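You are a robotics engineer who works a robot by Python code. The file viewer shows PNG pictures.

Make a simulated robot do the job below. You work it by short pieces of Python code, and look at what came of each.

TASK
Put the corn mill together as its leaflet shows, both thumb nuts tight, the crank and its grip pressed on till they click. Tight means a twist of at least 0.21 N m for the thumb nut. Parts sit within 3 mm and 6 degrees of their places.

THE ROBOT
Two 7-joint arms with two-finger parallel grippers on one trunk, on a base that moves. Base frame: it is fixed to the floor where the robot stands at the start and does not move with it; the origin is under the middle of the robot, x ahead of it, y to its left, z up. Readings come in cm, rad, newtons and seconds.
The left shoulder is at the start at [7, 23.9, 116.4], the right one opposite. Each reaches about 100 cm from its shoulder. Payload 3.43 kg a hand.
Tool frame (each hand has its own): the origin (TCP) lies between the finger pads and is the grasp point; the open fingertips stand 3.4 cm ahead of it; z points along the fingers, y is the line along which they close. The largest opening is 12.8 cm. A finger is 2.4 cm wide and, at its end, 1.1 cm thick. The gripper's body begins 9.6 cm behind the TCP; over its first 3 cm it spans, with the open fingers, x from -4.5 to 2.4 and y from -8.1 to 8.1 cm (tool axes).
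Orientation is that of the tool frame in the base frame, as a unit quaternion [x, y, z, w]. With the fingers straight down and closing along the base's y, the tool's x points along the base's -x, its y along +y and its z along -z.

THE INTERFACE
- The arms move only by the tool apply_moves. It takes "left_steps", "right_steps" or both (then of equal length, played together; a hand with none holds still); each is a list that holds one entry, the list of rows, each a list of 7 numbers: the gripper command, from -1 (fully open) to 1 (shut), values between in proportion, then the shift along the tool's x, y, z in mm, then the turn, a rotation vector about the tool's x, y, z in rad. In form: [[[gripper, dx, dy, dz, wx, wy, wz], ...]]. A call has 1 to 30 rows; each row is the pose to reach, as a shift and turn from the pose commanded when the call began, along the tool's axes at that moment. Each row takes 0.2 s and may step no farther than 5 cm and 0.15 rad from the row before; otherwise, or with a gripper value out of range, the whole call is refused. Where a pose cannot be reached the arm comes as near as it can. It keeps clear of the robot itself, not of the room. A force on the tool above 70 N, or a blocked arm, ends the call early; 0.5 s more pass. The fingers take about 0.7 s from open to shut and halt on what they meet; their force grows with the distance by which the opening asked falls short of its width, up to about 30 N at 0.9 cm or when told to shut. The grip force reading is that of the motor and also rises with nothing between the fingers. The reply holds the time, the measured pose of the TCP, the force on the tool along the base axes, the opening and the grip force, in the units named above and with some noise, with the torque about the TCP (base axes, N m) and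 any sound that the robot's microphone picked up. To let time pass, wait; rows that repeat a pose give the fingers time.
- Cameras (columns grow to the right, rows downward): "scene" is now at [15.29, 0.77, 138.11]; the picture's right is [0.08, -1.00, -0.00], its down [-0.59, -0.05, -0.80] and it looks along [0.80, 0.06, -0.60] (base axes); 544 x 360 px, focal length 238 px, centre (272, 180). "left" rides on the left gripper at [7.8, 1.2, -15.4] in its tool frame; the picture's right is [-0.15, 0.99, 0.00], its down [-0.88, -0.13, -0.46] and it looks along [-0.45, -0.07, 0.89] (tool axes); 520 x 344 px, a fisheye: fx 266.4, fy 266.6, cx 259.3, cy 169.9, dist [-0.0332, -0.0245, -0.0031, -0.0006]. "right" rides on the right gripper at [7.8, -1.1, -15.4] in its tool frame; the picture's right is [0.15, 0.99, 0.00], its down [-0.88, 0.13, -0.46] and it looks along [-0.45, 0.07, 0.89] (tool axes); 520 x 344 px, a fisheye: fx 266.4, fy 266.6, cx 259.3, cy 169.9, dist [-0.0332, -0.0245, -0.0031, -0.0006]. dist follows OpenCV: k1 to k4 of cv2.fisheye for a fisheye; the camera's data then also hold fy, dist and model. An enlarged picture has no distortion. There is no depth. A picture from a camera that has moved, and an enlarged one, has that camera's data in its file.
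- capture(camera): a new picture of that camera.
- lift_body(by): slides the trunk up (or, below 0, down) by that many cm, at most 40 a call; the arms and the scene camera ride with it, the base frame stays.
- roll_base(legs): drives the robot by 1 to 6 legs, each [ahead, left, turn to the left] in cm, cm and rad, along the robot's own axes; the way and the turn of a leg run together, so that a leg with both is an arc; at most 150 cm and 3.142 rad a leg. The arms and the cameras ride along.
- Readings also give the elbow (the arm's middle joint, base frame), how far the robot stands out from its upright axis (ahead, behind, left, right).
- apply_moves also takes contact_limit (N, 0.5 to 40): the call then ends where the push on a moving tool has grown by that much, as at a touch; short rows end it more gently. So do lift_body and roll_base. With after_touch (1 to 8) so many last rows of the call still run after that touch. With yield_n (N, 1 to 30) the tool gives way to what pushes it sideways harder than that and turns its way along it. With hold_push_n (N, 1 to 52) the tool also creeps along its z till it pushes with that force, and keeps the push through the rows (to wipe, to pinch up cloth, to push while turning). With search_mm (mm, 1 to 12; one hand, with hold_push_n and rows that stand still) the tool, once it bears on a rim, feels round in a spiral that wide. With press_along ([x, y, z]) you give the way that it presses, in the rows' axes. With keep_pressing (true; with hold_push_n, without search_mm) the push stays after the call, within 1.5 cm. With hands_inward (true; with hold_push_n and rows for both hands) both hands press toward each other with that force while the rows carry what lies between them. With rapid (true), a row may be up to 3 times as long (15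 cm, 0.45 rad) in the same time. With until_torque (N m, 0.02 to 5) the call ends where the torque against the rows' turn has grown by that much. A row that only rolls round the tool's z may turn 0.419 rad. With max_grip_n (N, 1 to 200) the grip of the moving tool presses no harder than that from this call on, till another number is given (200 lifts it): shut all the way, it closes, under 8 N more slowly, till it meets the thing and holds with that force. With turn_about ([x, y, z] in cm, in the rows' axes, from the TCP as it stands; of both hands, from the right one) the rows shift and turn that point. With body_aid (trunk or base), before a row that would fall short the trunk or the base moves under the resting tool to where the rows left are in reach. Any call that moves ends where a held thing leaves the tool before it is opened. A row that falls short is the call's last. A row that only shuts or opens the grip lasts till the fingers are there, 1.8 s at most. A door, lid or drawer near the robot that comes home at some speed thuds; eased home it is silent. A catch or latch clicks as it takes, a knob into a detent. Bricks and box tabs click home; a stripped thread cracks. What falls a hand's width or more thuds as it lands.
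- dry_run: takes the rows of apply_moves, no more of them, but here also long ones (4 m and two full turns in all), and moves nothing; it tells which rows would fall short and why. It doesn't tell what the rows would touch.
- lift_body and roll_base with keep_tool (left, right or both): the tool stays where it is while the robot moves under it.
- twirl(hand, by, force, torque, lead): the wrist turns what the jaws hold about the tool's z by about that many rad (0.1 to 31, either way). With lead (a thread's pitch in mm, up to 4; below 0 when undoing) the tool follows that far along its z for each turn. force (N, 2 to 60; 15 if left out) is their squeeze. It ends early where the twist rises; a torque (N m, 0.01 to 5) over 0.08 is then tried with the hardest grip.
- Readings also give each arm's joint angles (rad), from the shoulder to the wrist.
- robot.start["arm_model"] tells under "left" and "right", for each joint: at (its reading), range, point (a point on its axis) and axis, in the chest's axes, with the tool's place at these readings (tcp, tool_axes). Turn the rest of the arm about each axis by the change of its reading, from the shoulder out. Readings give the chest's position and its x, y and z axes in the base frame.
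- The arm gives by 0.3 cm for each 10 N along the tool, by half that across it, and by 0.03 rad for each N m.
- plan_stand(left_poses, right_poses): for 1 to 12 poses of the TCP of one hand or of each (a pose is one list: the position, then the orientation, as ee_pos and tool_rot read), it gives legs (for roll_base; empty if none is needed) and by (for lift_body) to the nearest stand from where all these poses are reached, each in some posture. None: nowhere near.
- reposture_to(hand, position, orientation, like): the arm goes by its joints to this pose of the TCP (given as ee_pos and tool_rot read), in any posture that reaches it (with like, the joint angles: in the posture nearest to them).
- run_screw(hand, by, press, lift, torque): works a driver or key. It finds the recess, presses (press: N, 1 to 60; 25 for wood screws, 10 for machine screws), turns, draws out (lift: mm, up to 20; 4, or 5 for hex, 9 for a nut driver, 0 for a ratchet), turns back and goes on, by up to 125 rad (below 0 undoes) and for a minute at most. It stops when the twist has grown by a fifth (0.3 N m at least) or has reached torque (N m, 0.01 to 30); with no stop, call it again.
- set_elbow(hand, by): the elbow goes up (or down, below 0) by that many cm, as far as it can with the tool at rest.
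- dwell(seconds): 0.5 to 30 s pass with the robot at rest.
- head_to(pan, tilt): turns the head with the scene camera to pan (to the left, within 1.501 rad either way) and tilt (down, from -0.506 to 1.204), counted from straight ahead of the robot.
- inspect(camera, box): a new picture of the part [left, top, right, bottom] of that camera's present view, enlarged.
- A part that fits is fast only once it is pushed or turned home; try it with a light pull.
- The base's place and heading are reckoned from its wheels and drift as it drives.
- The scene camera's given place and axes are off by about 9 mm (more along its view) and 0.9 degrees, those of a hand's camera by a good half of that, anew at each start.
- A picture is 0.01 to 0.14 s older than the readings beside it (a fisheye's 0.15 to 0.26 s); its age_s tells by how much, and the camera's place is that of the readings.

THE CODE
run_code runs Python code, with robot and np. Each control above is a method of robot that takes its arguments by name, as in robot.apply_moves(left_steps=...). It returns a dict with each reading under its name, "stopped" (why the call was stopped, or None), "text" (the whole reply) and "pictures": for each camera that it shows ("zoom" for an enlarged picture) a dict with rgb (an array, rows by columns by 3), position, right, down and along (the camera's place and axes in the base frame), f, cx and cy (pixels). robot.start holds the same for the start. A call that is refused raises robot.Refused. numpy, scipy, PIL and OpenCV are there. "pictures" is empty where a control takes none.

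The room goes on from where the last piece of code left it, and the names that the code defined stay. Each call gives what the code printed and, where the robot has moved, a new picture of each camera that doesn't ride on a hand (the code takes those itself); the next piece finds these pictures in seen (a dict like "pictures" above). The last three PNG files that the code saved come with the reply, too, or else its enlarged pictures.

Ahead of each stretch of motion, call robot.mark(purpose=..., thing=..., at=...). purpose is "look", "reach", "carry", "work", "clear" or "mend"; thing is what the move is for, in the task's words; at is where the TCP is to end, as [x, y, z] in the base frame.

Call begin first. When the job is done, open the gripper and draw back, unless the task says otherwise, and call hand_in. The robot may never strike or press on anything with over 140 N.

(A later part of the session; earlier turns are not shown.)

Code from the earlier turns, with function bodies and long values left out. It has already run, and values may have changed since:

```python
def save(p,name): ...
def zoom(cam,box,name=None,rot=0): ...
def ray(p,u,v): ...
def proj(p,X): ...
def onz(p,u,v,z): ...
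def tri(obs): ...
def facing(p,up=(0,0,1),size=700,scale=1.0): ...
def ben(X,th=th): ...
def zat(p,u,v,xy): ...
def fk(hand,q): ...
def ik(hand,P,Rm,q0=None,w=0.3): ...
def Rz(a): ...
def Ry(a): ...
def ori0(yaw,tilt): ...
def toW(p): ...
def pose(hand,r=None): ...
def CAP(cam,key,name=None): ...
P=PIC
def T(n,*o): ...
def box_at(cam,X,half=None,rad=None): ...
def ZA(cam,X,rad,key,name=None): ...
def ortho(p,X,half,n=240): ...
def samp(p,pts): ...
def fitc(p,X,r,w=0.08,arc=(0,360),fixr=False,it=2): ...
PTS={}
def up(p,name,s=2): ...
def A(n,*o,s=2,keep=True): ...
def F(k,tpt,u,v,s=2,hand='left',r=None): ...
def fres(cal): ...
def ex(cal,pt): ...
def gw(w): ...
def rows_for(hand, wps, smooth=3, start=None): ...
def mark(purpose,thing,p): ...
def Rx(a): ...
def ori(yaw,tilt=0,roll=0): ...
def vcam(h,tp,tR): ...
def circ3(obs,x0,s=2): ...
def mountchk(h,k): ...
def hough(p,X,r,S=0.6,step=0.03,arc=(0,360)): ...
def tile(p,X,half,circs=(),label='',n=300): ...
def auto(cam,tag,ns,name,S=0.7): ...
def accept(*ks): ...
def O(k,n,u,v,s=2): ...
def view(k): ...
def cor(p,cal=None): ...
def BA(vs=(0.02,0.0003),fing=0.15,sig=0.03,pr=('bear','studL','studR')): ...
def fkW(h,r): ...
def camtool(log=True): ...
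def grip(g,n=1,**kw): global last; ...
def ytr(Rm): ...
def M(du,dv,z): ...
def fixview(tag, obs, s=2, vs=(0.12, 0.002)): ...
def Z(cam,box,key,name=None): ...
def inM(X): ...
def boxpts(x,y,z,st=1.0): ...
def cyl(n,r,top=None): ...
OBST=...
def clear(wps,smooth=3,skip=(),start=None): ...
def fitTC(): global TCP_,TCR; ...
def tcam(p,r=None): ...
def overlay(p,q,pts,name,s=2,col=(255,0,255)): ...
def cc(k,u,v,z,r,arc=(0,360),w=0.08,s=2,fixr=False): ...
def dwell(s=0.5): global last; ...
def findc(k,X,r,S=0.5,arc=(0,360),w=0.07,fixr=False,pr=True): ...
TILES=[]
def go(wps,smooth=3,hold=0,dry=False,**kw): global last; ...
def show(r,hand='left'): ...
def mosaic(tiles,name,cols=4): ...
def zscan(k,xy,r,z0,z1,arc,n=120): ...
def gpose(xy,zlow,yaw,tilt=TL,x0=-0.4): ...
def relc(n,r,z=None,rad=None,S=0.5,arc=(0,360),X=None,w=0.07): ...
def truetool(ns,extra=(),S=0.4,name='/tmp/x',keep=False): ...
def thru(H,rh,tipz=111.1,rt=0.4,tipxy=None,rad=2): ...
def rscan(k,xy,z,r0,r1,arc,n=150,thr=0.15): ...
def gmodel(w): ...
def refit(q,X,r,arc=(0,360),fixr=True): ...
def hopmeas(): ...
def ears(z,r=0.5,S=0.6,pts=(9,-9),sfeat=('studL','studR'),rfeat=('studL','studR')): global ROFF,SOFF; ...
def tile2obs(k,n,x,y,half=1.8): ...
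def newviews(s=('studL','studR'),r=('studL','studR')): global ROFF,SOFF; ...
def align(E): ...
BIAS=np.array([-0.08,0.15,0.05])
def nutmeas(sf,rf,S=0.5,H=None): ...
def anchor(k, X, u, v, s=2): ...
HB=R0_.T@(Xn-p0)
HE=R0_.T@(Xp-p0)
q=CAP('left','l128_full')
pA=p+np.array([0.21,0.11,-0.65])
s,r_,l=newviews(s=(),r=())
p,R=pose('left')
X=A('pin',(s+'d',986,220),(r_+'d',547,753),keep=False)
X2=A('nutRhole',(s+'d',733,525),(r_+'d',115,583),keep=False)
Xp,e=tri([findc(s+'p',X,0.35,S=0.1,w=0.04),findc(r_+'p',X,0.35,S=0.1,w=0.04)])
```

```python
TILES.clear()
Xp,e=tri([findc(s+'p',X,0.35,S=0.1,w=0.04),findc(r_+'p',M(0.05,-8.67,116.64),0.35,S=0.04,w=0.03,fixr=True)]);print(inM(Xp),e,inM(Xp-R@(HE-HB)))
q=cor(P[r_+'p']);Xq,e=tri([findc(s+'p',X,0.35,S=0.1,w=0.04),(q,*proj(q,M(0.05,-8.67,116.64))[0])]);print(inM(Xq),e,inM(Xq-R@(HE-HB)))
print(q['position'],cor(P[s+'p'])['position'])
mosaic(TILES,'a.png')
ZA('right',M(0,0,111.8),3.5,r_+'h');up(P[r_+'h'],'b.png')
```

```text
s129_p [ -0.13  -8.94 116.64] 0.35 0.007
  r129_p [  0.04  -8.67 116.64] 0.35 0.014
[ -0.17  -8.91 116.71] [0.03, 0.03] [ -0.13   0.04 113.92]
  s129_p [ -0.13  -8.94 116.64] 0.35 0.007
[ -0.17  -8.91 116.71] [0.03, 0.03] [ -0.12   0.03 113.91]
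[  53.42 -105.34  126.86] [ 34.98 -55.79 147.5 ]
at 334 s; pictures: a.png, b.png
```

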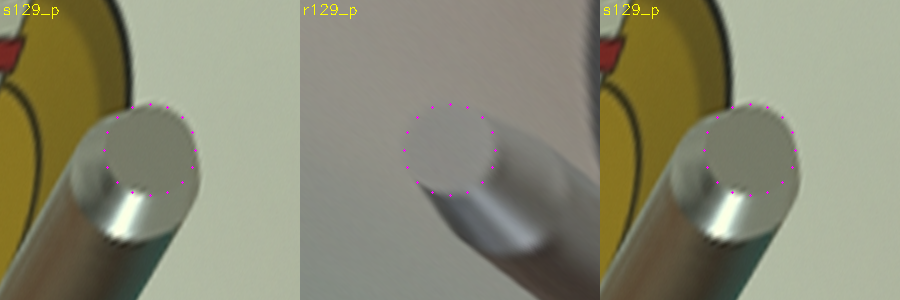

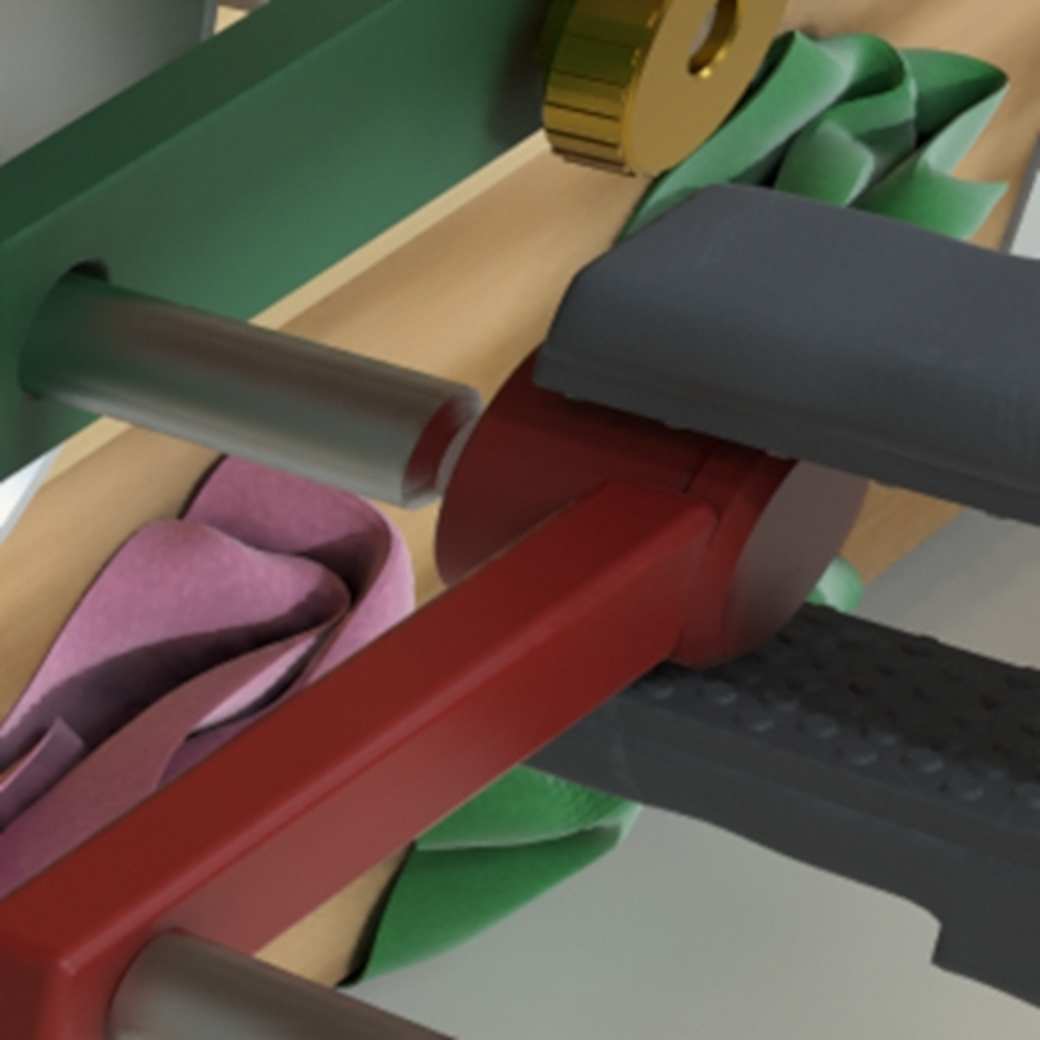

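```python
def circ(c,r,n=40): 
    a=np.linspace(0,2*np.pi,n,endpoint=False);return np.array(c)+np.c_[r*np.cos(a),r*np.sin(a),0*a]
Hc=Xq-R@(HE-HB)
pts=np.vstack([circ(Hc,1.095),circ(Hc-[0,0,2.37],1.27),circ(PTS['tip']-[0,0,0.15],0.6),circ(M(0,-0.03,107.11),0.6)])
overlay(P[r_+'h'],cor(P[r_+'h']),pts,'b.png')
TILES.clear();o=findc(r_+'h',Hc,1.095,S=0.2,w=0.05,fixr=True);mosaic(TILES,'a.png')
```

```text
r129_h [ -0.02   0.2  113.91] 1.095 0.017
at 334 s; pictures: b.png, a.png
```

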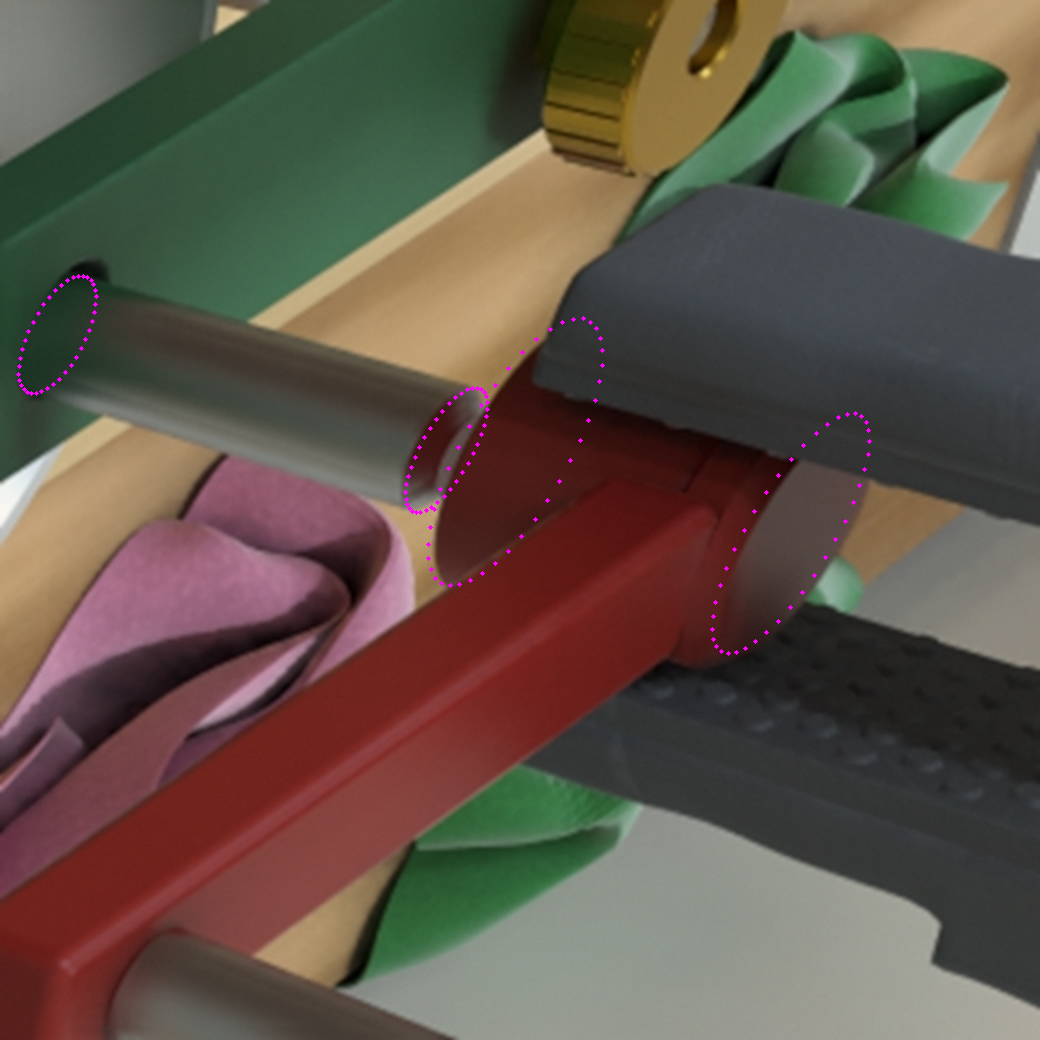

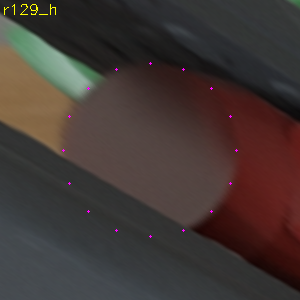

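```python
p,R=pose('left')
d=np.array([0.11,-0.07,0])
pA=p+d+[0,0,-0.15];pB=p+d+[0,0,-2.3]
mark('carry','crank',pB)
go([dict(p=pA,R=R,g=1,n=1),dict(p=pB,R=R,g=1,n=9)],smooth=0,hold=3,contact_limit=6)
p,R=pose('left');print(inM(p+R@HB+BIAS))
s,r_,l=newviews(s=(),r=())
ZA('right',M(0,-4,111),7.5,r_+'d');up(P[r_+'d'],'b.png')
```

```text
t=337.0 p=[ 74.87 -69.61 113.25] ytr=[90.44 -0.12  0.19] F=[-0.18 -0.22  3.75] T=[ 0.06  0.02 -0.01] w=2.54 gf=30.1 q=[ 1.73  0.03 -1.54  1.58 -1.41  1.6  -0.01] cz=128.29 stop=None
[  0.1    0.15 111.89]
at 337 s; pictures: scene, b.png
```

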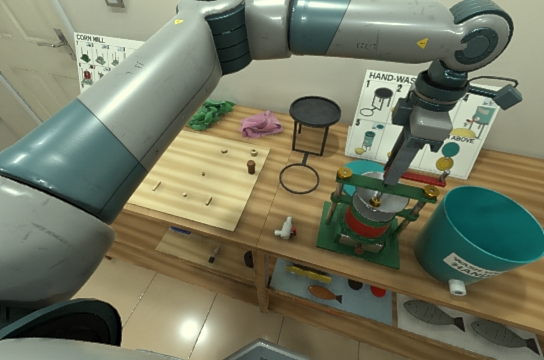

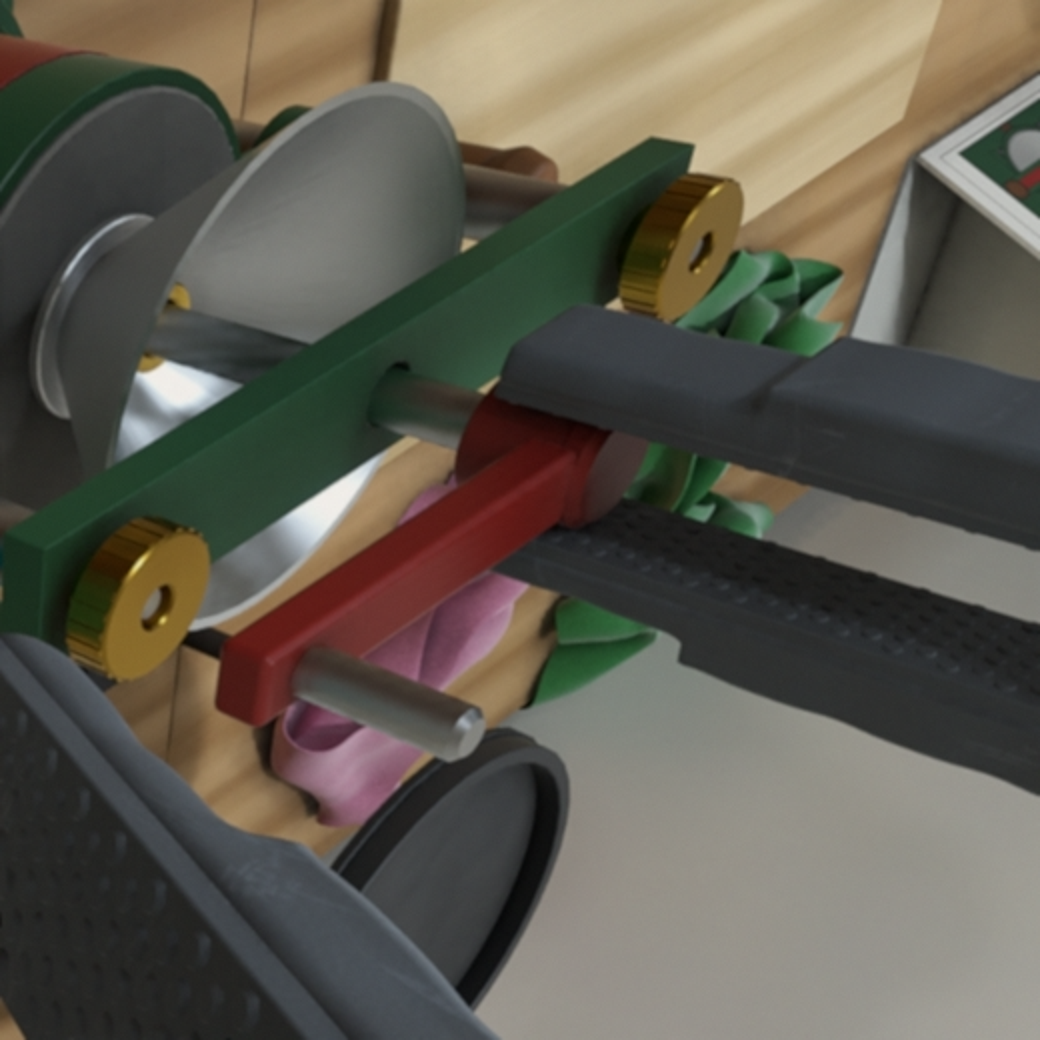

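```python
p,R=pose('left')
pB=p+[0,0,-0.9]
mark('work','crank',p+[0,0,-0.3])
r=go([dict(p=pB,R=R,g=1,n=6)],smooth=0,hold=3,contact_limit=24)
print(r['text'])
p,R=pose('left');print(inM(p+R@HB+BIAS))
ZA('right',M(0,-4,111),7.5,r_+'e');up(P[r_+'e'],'b.png')
```

```text
t=339.0 p=[ 74.85 -69.91 113.2 ] ytr=[90.34 -0.25 -0.03] F=[-0.51  0.02 19.46] T=[0.02 0.04 0.01] w=2.54 gf=30.1 q=[ 1.73  0.03 -1.54  1.57 -1.42  1.6  -0.02] cz=128.34 stop=None
    heard : snap
time_s: 339.0
left_ee_pos: [97.37, -31.76, 113.2]
left_tool_rot: [0.845, -0.535, 0.002, 0.001]
left_contact_force: [0.3, 0.5, 19.1]
left_mean force: [-0.47, -0.2, 19.46]
left_torque: [0.0, 0.04, 0.01]
left_gripper_width: 2.54
left_gripper_force: 30.1
left_joint angles: [1.728, 0.028, -1.539, 1.573, -1.415, 1.599, -0.016]
left_elbow: [79.1, -2.59, 134.99]
right_ee_pos: [99.62, -63.72, 115.05]
right_tool_rot: [-0.026, 0.956, 0.293, -0.007]
right_contact_force: [-0.5, -0.1, -0.1]
right_mean force: [0.14, -0.16, -0.32]
right_torque: [-0.01, 0.04, -0.02]
right_gripper_width: 12.82
right_gripper_force: 0.1
right_joint angles: [1.408, 1.669, -1.229, 2.149, -1.073, 1.258, -2.304]
right_elbow: [77.3, -101.59, 129.46]
left joints allow a turn about the tool's z of: [2.967, -3.491]
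trunk travel left (down, up): [-76.4, 17.6]
robot x, y, heading: [43.87, -43.32, 0.436]
stands out: [60.0, 29.9, 30.1, 74.4]
chest position: [43.97, -43.59, 128.34]
chest axes: [[0.9067, 0.4218, -0.0016], [-0.4218, 0.9067, 0.0021], [0.0023, -0.0012, 1.0]]
head pan, tilt: [0.3, 0.852]
heard: snap
[  0.09  -0.15 111.84]
at 339 s; pictures: scene, b.png
```

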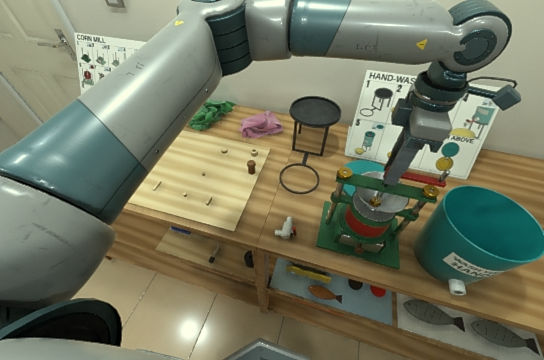

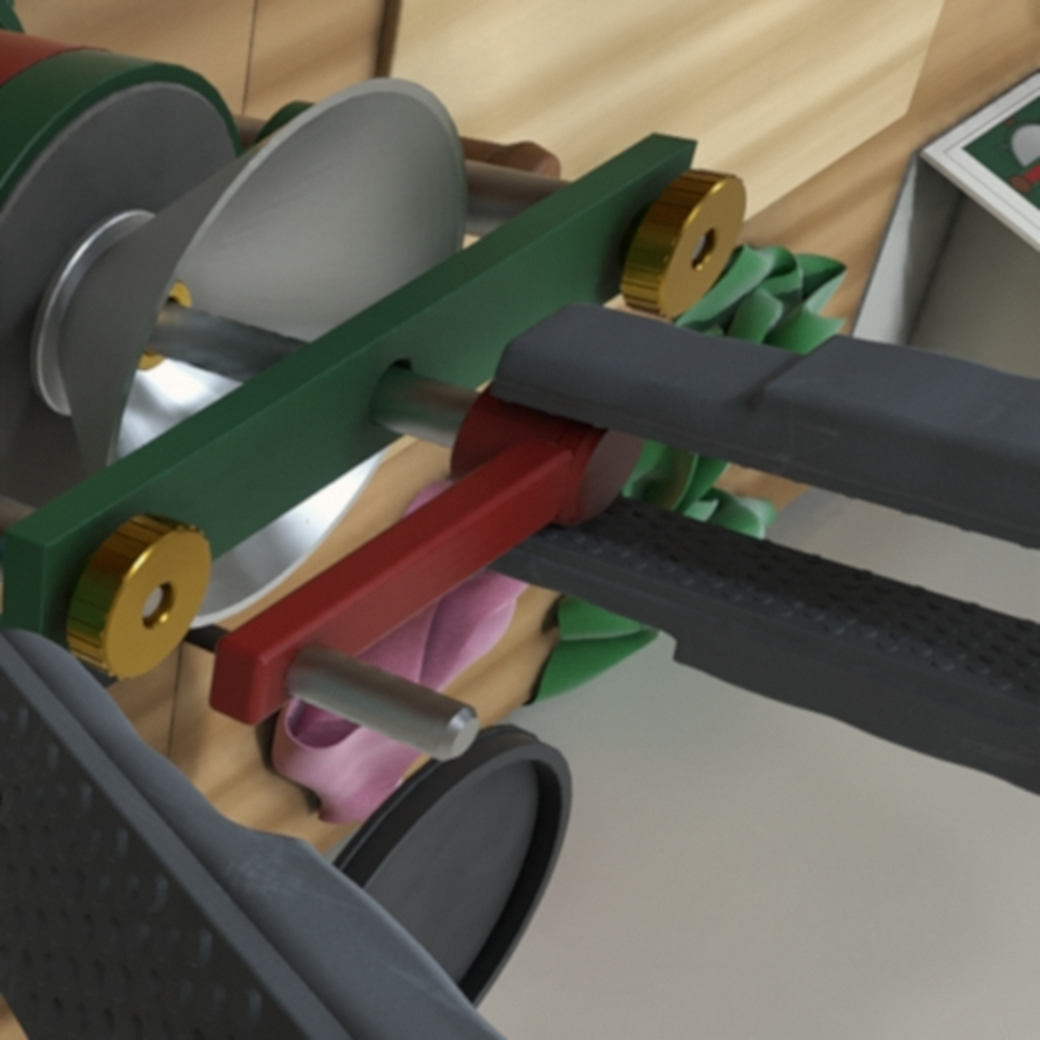

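```python
p,R=pose('left')
mark('work','crank',p+[0,0,0.1])
r=go([dict(p=p+[0,0,0.78],R=R,g=1,n=3)],smooth=0,hold=3)
ZA('right',M(0,-4,111),7.5,r_+'f');up(P[r_+'f'],'b.png')
```

```text
t=340.3 p=[ 74.85 -69.92 113.21] ytr=[90.34 -0.25 -0.03] F=[-0.07 -0.31  4.21] T=[-0.06 -0.05 -0.04] w=2.54 gf=29.9 q=[ 1.73  0.03 -1.54  1.58 -1.41  1.6  -0.01] cz=128.21 stop=None
at 340 s; pictures: scene, b.png
```

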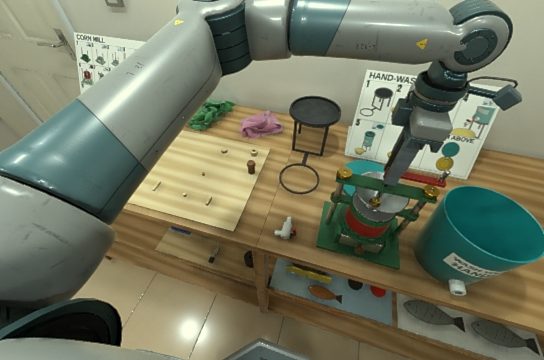

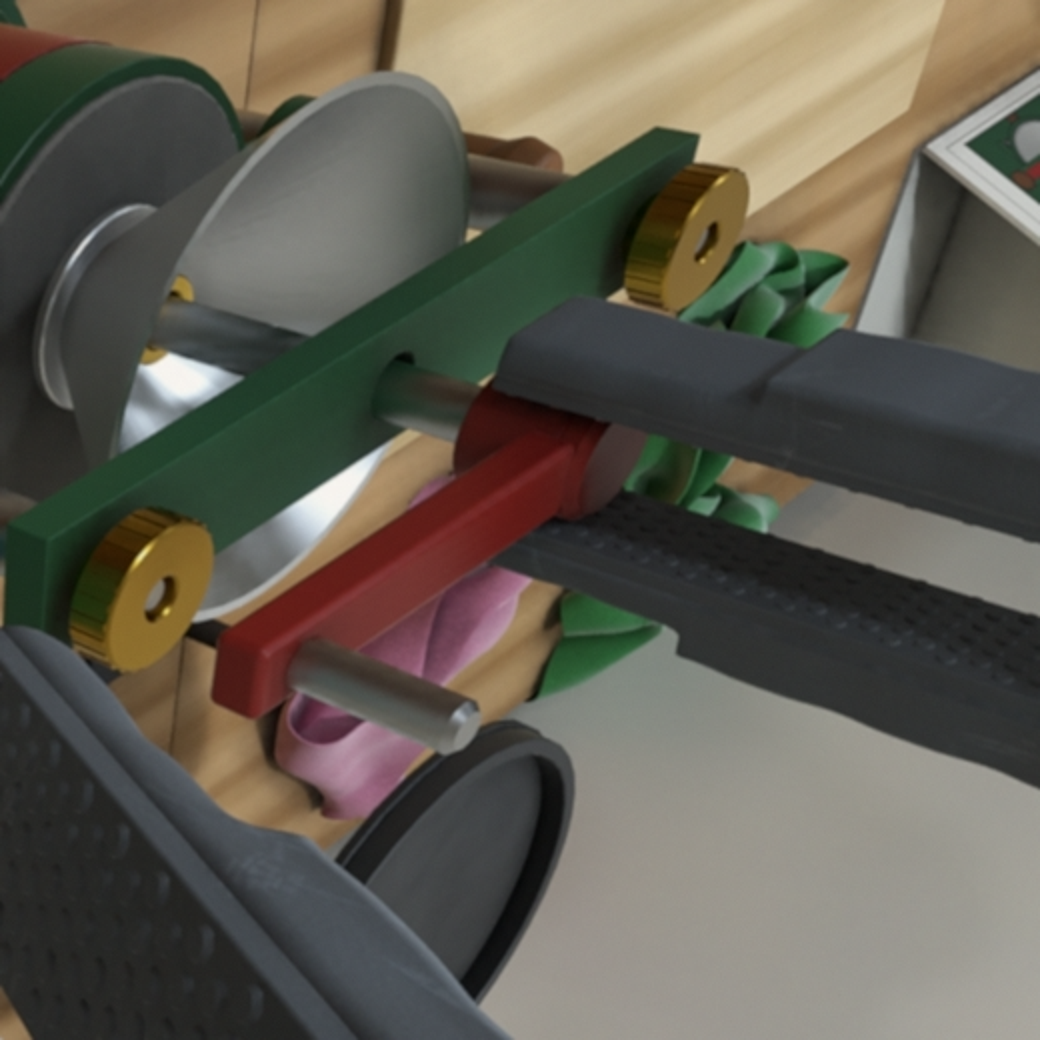

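```python
p,R=pose('left')
r=go([dict(p=p+[0,0,0.42],R=R,g=1,n=2)],smooth=0,hold=3)
s,r_,l=newviews(s=(),r=())
ZA('right',M(0,-4,111),7.5,r_+'f');up(P[r_+'f'],'b.png')
print(PTS['grip'])
ZA('scene',[87.54,-32.07,89],5,s+'g');up(P[s+'g'],'a.png')
```

```text
t=341.4 p=[ 74.85 -69.9  113.21] ytr=[90.34 -0.16  0.04] F=[-0.13 -0.76 -4.94] T=[-0.07 -0.06 -0.01] w=2.54 gf=30.6 q=[ 1.73  0.03 -1.54  1.58 -1.41  1.6  -0.01] cz=128.37 stop=None
[ 87.54 -32.08  90.5 ]
at 341 s; pictures: scene, b.png, a.png
```

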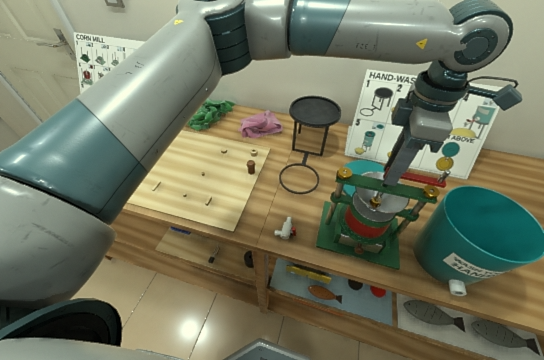

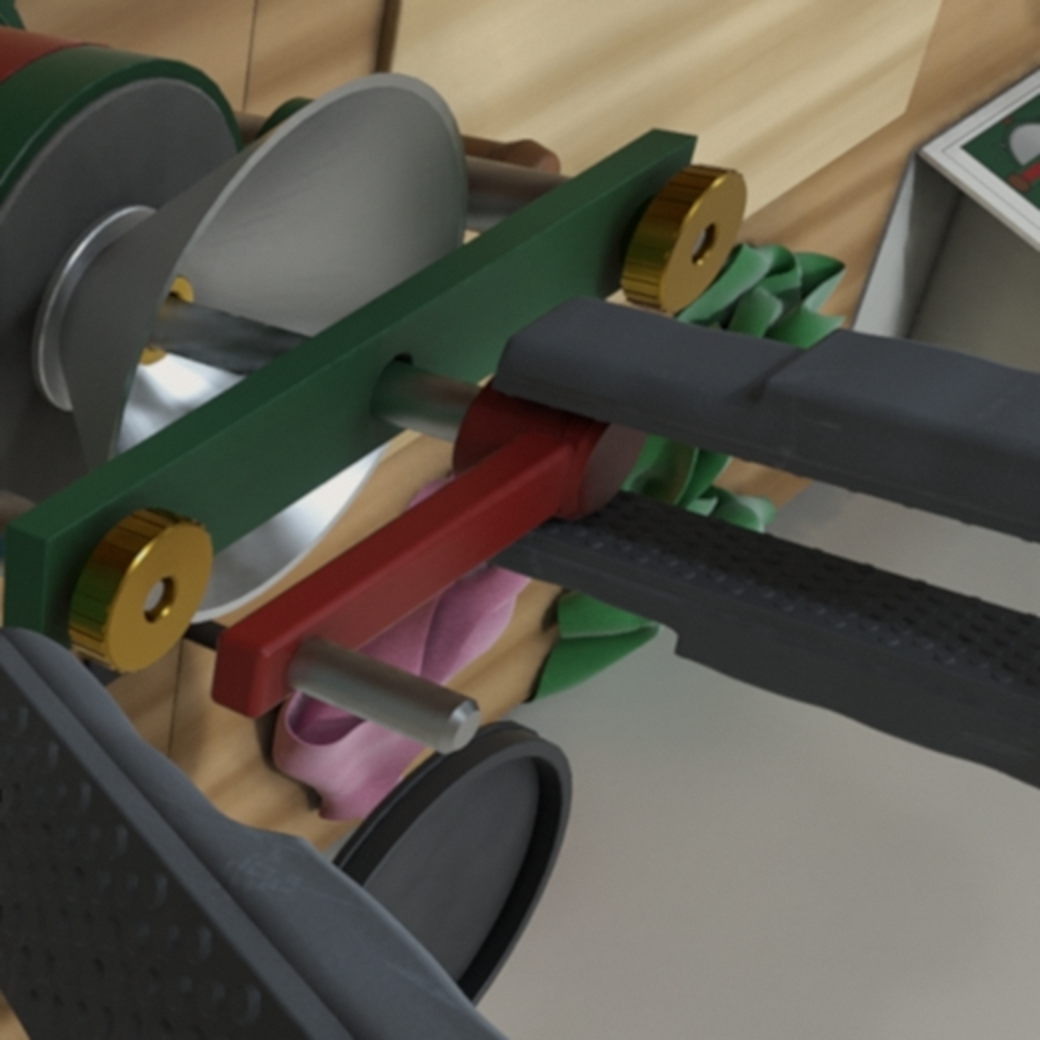

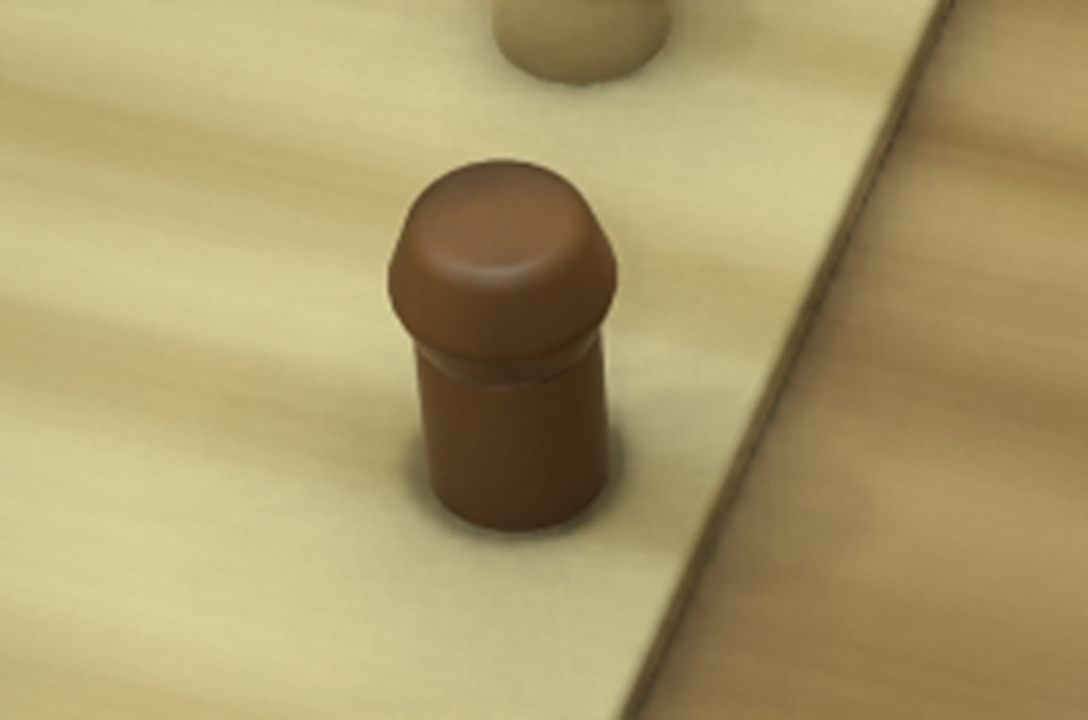

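```python
print(OBST)
gx,gy=87.54,-32.08
pts=np.vstack([circ([gx,gy,85.85],1.25),circ([gx,gy,90.5],1.52),circ([gx,gy,91.6],1.1),circ([gx,gy,89.3],1.25)])
overlay(P[s+'g'],cor(P[s+'g']),pts,'a.png')
p,R=pose('left');RG=ori(90.4)
wp=[dict(p=p+[0,0,-0.2],R=R,g=gw(6),n=1),dict(p=p+[0,0,-0.2],R=R,g=gw(6),n=1),dict(p=p+[0,0.5,4],R=RG,g=gw(6),v=2.5),dict(p=np.array([77,-52,116.]),R=RG,g=gw(6),v=4.5),dict(p=np.array([85,-34,107.]),R=RG,g=gw(6),v=4.5),dict(p=np.array([gx,gy,98.]),R=RG,g=gw(6),v=3)]
clear(wp);go(wp,dry=True)
```

```text
{'postL': (np.float64(74.57802033633838), np.float64(-60.75325718576533), 0.82, 106.1), 'postR': (np.float64(74.77725185473425), np.float64(-78.68471802608917), 0.82, 106.1), 'mill': (np.float64(74.68078221204807), np.float64(-69.72034039498496), 6.8, 93.0), 'bucket': (74.9, -92.4, 9.5, 104.1), 'grip': (87.2, -32.2, 1.5, 92), 'tap': (69, -48.5, 4.5, 91.5), 'stand': (np.float64(109.19750990044218), np.float64(-48.57463982258638), np.float64(9.3438269039569), np.float64(101.95)), 'shaftM': (np.float64(74.68078221204807), np.float64(-69.72034039498496), 0.62, 111.2), 'rest': (71, -25, 1.6, 87.2), 'burrM': (np.float64(74.68078221204807), np.float64(-69.72034039498496), 4.15, 97.4), 'holder': (96.15, -29.83, 1.4, 87.8), 'studL': (np.float64(74.57802033633838), np.float64(-60.75325718576533), 0.42, np.float64(108.3339845278648)), 'studR': (np.float64(74.77725185473425), np.float64(-78.68471802608917), 0.42, np.float64(108.33881886780776)), 'ringM': (np.float64(74.68078221204807), np.float64(-69.72034039498496), 5.4, 97.7), 'stick1': (70.0, -4.4, 0.7, 86.4), 'stick2': (72, 3.5, 1.8, 86.4), 'ubM': (np.float64(74.68078221204807), np.float64(-69.72034039498496), 5.4, 99.95), 'hopM': (np.float64(74.68078221204807), np.float64(-69.72034039498496), 6.0, 104.9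), 'nutL': (np.float64(74.57802033633838), np.float64(-60.75325718576533), 1.55, 108.55), 'nutR': (np.float64(74.77725185473425), np.float64(-78.68471802608917), 1.55, 108.55)}
clearance {'grip': 2.8, 'shaftM': 0.5, 'studL': 4.9, 'hopM': 4.8, 'nutL': 4.5}
rows 19 every row is in reach
at 341 s; pictures: scene, a.png
```

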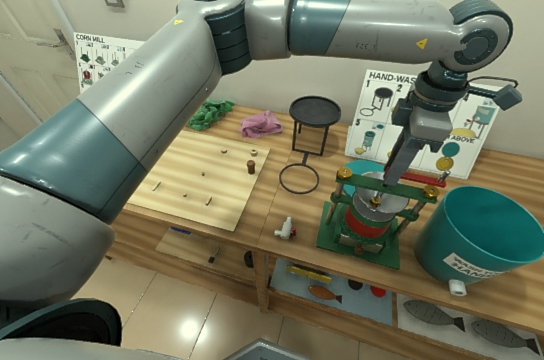

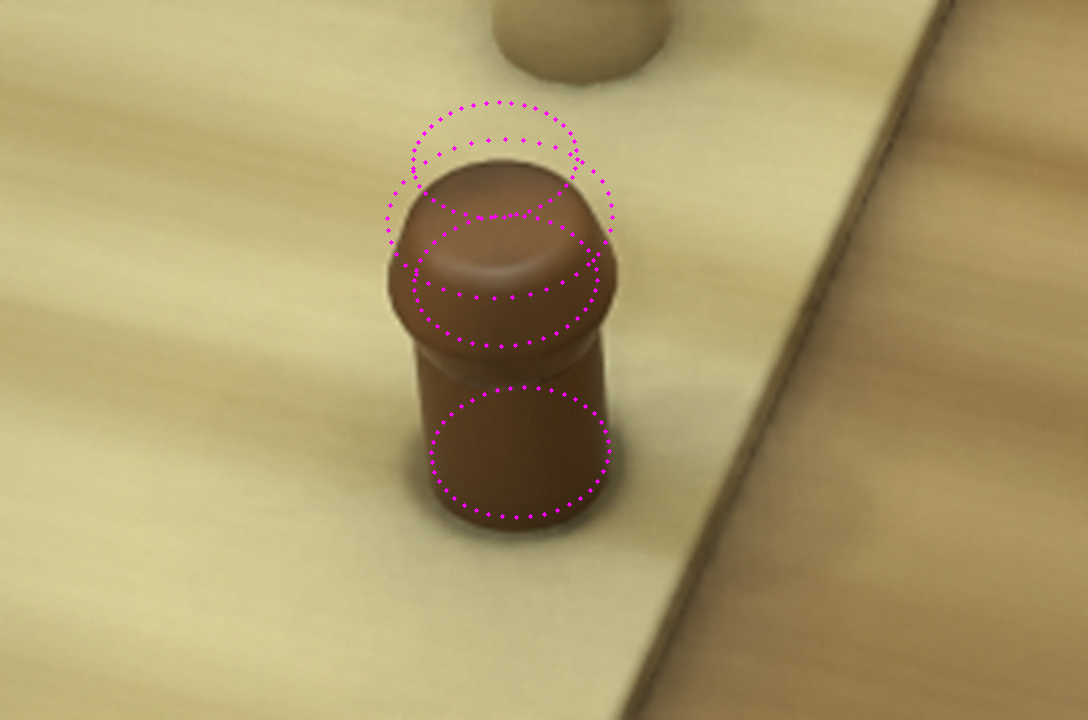

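```python
p,R=pose('left')
mark('clear','crank',p+[0,0,0.2])
grip(gw(6))
p,R=pose('left');gx,gy=87.3,-32.15
wp=[dict(p=p+[0,0.5,4],R=RG,v=3),dict(p=np.array([77,-52,116.]),R=RG,v=4.5),dict(p=np.array([85,-34,106.]),R=RG,v=4.5),dict(p=np.array([gx,gy,97.]),R=RG,v=3)]
clear(wp)
mark('reach','grip',[gx,gy,91.8])
go(wp,hold=2)
s,r_,l=newviews(s=(),r=())
ZA('scene',[gx,gy,89.5],5,s+'g');up(P[s+'g'],'a.png')
ZA('left',[gx,gy,89],4,l+'g');up(P[l+'g'],'b.png')
ZA('scene',M(0,-4,111),7.5,s+'d');ZA('right',M(0,-4,111),7.5,r_+'d');up(P[s+'d'],'c.png')
```

```text
t=342.9 p=[ 74.81 -69.87 113.23] ytr=[90.24 -0.12  0.19] F=[ 0.37 -0.15 -0.1 ] T=[0.   0.   0.01] w=6.01 gf=0.3 q=[ 1.73  0.03 -1.54  1.58 -1.41  1.6  -0.01] cz=128.29 stop=None
clearance {'grip': 2.1, 'shaftM': 2.2, 'studL': 4.9, 'hopM': 4.9, 'nutL': 4.5}
t=346.8 p=[ 87.16 -32.02  97.27] ytr=[90.85  0.09 -0.35] F=[ 0.37 -0.11  0.13] T=[0.   0.   0.02] w=6.01 gf=0.0 q=[ 1.48  0.71 -1.62  1.58 -1.65  1.46 -0.68] cz=128.3 stop=None
at 347 s; pictures: scene, a.png, b.png, c.png
```

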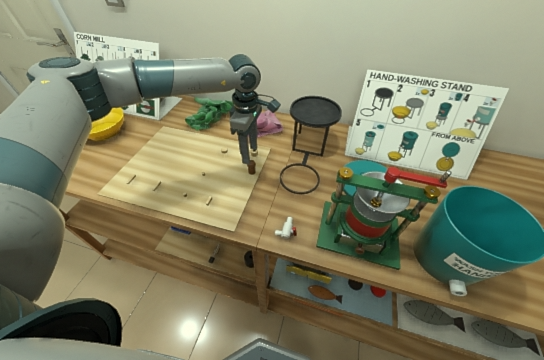

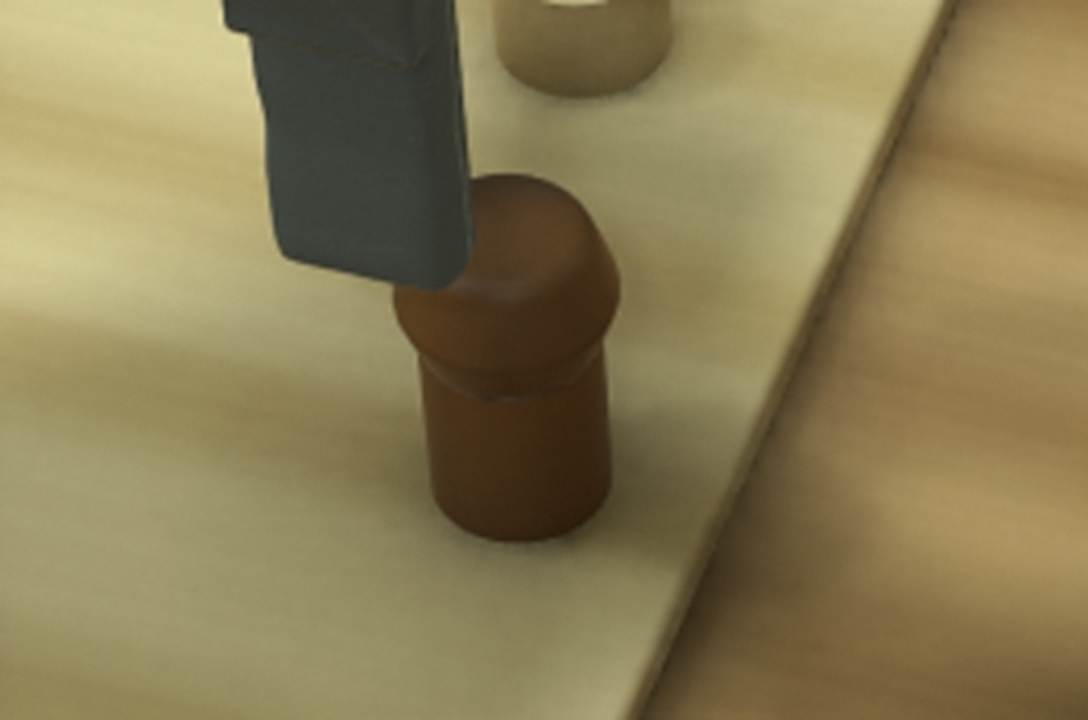

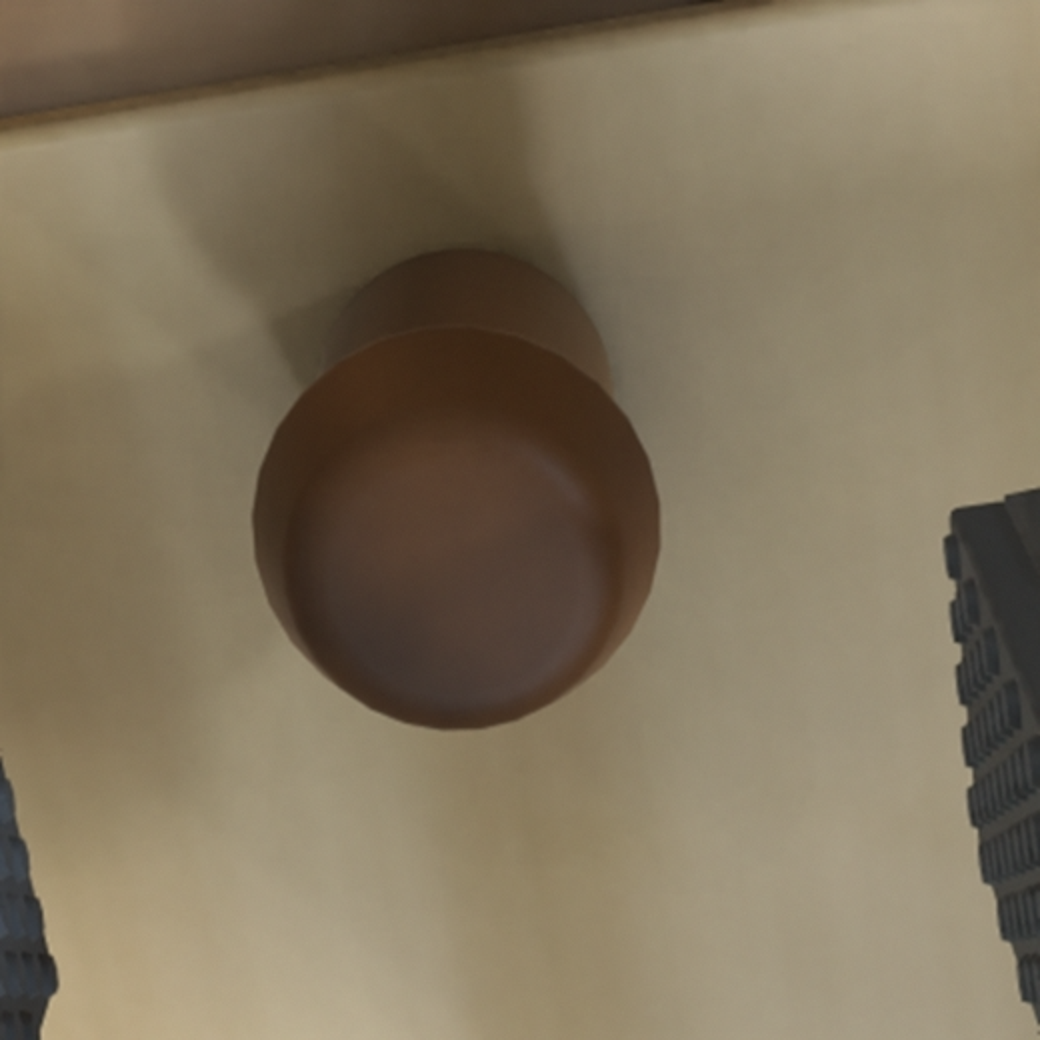

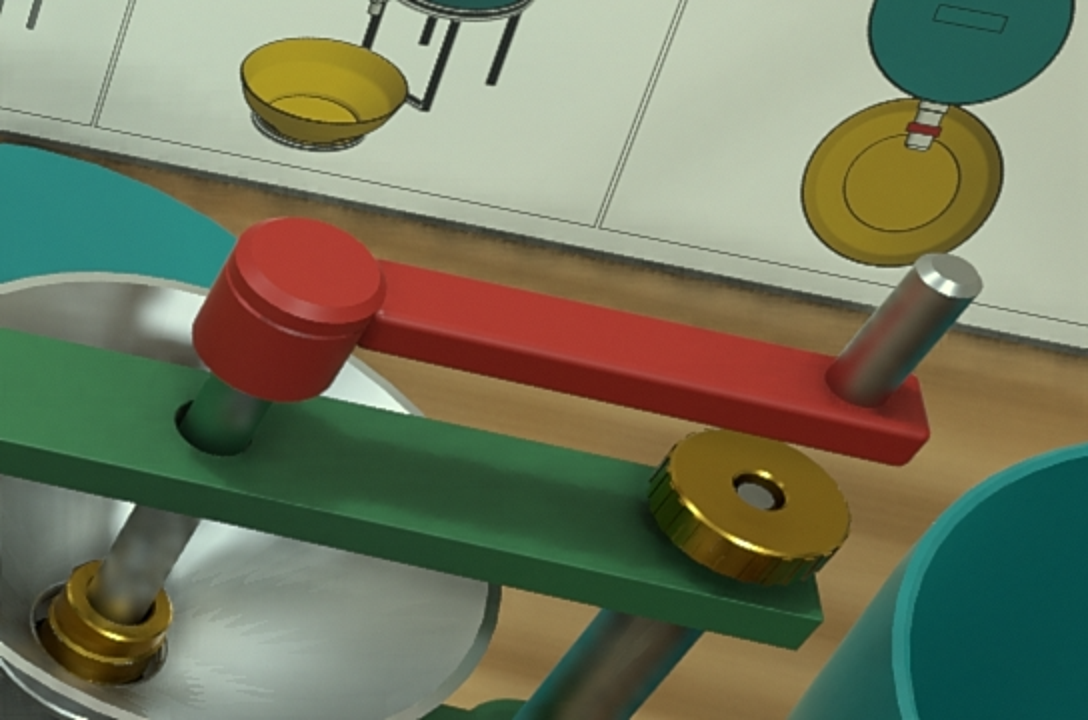

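```python
TILES.clear()
q=tcam(P[l+'g'])
def fitpix(q,pix,z,r=None):
    from scipy.optimize import least_squares
    Xs=[]
    for u,v in pix:
        o,d=ray(q,(u+.5)/2-.5,(v+.5)/2-.5);Xs.append((o+d*(z-o[2])/d[2])[:2])
    Xs=np.array(Xs)
    f=lambda x:np.hypot(*(Xs-x[:2]).T)-(x[2] if r is None else r)
    x=least_squares(f,np.r_[Xs.mean(0)+[0,0.5],1.3]);return x.x,np.abs(x.fun).max()
print('base',fitpix(q,[(328,358),(350,303),(400,264),(465,249),(530,263),(580,303),(608,368)],85.85))
for z in (89.2,89.5,89.8): print(z,fitpix(q,[(253,520),(268,445),(322,376),(390,337),(455,326),(530,340),(590,377),(640,440),(661,530),(645,605),(262,585)],z))
for z in (90.3,90.6,90.9): print(z,fitpix(q,[(285,560),(310,660),(370,707),(455,730),(540,707),(600,655),(626,570)],z))
qs=cor(P[s+'g'])
print('scene base',fitpix(qs,[(432,485),(450,517),(485,536),(520,541),(560,534),(595,512),(611,480)],85.85))
for z in (89.2,89.5,89.8): print('scene ring',z,fitpix(qs,[(393,297),(412,338),(450,361),(505,371),(560,358),(600,331),(620,290)],z))
# pin
Xp0=M(0,-8.97,114.6)
ZA('scene',Xp0,2.5,s+'p');ZA('right',Xp0,2.5,r_+'p');ZA('scene',M(0,0,111.8),3,s+'h');ZA('right',M(0,0,111.8),3,r_+'h')
Xp,e=tri([findc(s+'p',Xp0,0.35,S=0.2,w=0.04),findc(r_+'p',Xp0,0.35,S=0.3,w=0.04,fixr=True)]);print('pin',inM(Xp),e)
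Xh,e=tri([findc(s+'h',M(0,0,111.8),1.095,S=0.2,w=0.04),findc(r_+'h',M(0,0,111.8),1.095,S=0.4,w=0.04,fixr=True)]);print('hub',inM(Xh),e)
mosaic(TILES,'a.png');up(P[r_+'d'],'b.png')
```

```text
base (array([ 87.46, -32.18,   1.24]), np.float64(0.016586632956969716))
89.2 (array([ 87.49, -32.03,   1.58]), np.float64(0.009939076143273384))
89.5 (array([ 87.47, -32.13,   1.56]), np.float64(0.009809542047731545))
89.8 (array([ 87.45, -32.22,   1.54]), np.float64(0.009680007953238867))
90.3 (array([ 87.48, -32.08,   1.27]), np.float64(0.029748803414096248))
90.6 (array([ 87.46, -32.18,   1.25]), np.float64(0.029341637615534655))
90.9 (array([ 87.43, -32.28,   1.23]), np.float64(0.02893446737124883))
scene base (array([ 87.33, -32.15,   1.28]), np.float64(0.00847693870372046))
scene ring 89.2 (array([ 87.7 , -31.98,   1.56]), np.float64(0.0163091609440682))
scene ring 89.5 (array([ 87.42, -32.1 ,   1.56]), np.float64(0.016225215939808857))
scene ring 89.8 (array([ 87.15, -32.22,   1.55]), np.float64(0.016141270933274665))
  s132_p [ -0.21  -9.   114.6 ] 0.346 0.005
  r132_p [  0.1   -8.91 114.6 ] 0.35 0.02
pin [ -0.08  -9.06 114.6 ] [0.08, 0.08]
  s132_h [ -0.06  -0.08 111.8 ] 1.086 0.006
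  r132_h [ -0.23  -0.28 111.8 ] 1.095 0.009
hub [ -0.07  -0.08 111.75] [0.05, 0.05]
at 347 s; pictures: a.png, b.png
```

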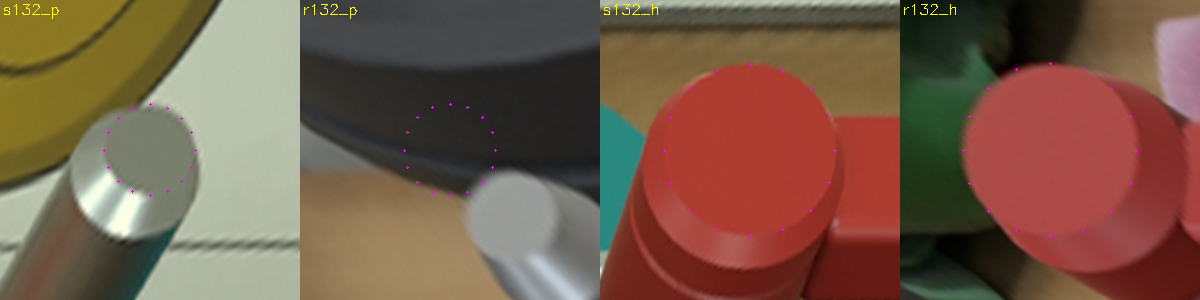

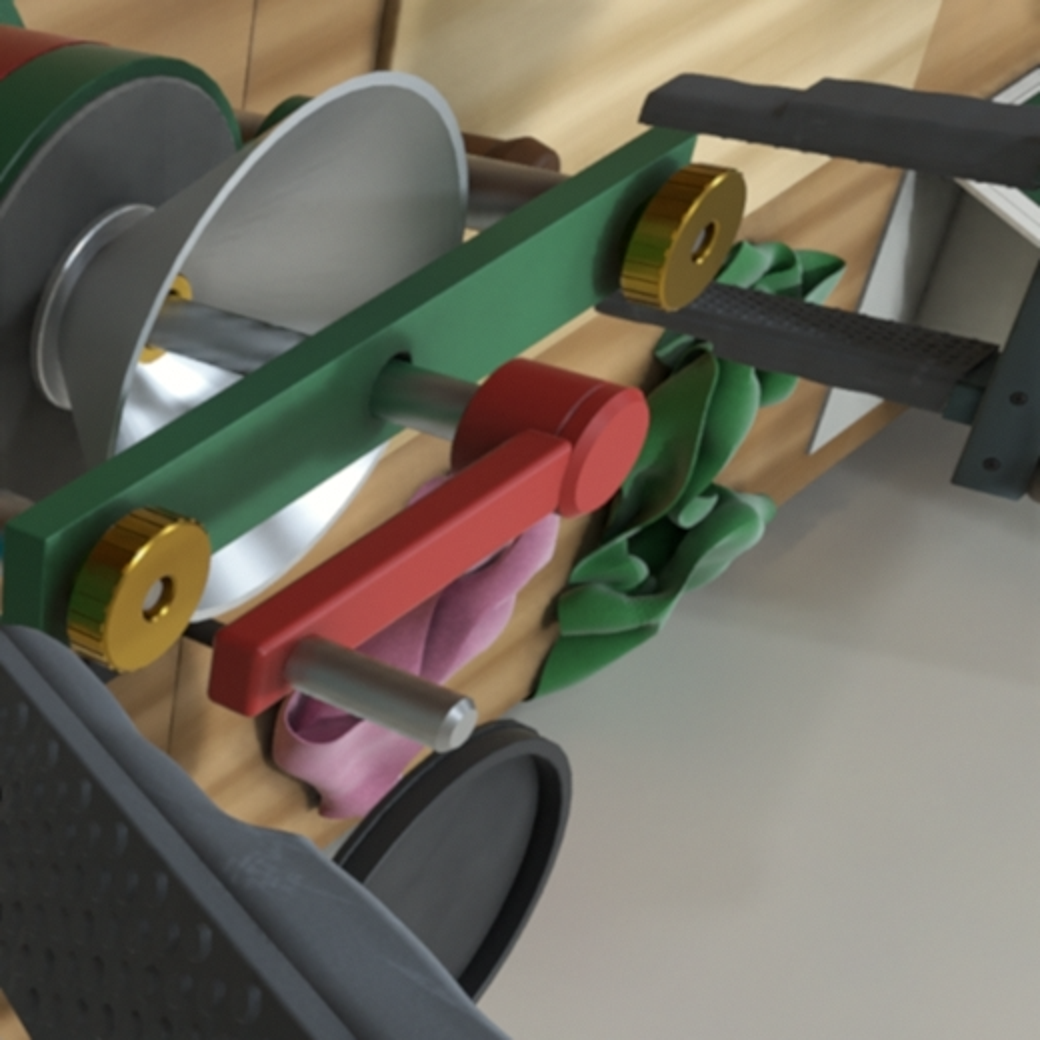

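```python
TILES.clear()
Xp,e=tri([findc(s+'p',Xp0,0.35,S=0.2,w=0.04),findc(r_+'p',M(-0.42,-9.39,114.6),0.35,S=0.06,w=0.04,fixr=True)]);print('pin',inM(Xp),e)
Xn=A('nutRhole',(s+'d',759,488),(r_+'d',158,597),keep=False);print(inM(Xn))
PTS['pin']=Xp;PTS['hubT']=Xh
p,R=pose('left');pG=np.array([87.46,-32.18,91.6])
mark('reach','grip',pG)
go([dict(p=np.array([87.46,-32.18,94.5]),R=RG,g=gw(5.2),v=2),dict(p=pG,R=RG,g=gw(4.8),v=1.6)],smooth=2,hold=2)
s,r_,l=newviews(s=(),r=())
TILES.clear();Xr=relc('grip',1.55,X=[87.46,-32.18,89.65],arc=(170,370));mosaic(TILES,'a.png')
p,R=pose('left');print('in tool',R.T@(Xr-p))
ZA('scene',[gx,gy,89.5],5,s+'g');up(P[s+'g'],'b.png')
```

```text
s132_p [ -0.21  -9.   114.6 ] 0.346 0.005
  r132_p [ -0.42  -9.38 114.6 ] 0.35 0.009
pin [ -0.13  -9.06 114.48] [0.04, 0.04]
nutRhole [ 74.7  -78.64 108.51] [0.08, 0.08]
[ -0.08  -8.92 108.51]
t=348.5 p=[ 87.32 -32.23  91.55] ytr=[90.34  0.17  0.38] F=[ 0.47 -0.25 -0.21] T=[-0.01  0.    0.  ] w=4.79 gf=0.1 q=[ 1.4   0.68 -1.64  1.52 -1.7   1.39 -0.71] cz=128.3 stop=None
  l134_grip [ 87.31 -32.23  89.65] d [-0.15 -0.05] r 1.537 0.004
in tool [ 0.01 -0.01  1.9 ]
at 349 s; pictures: scene, a.png, b.png
```

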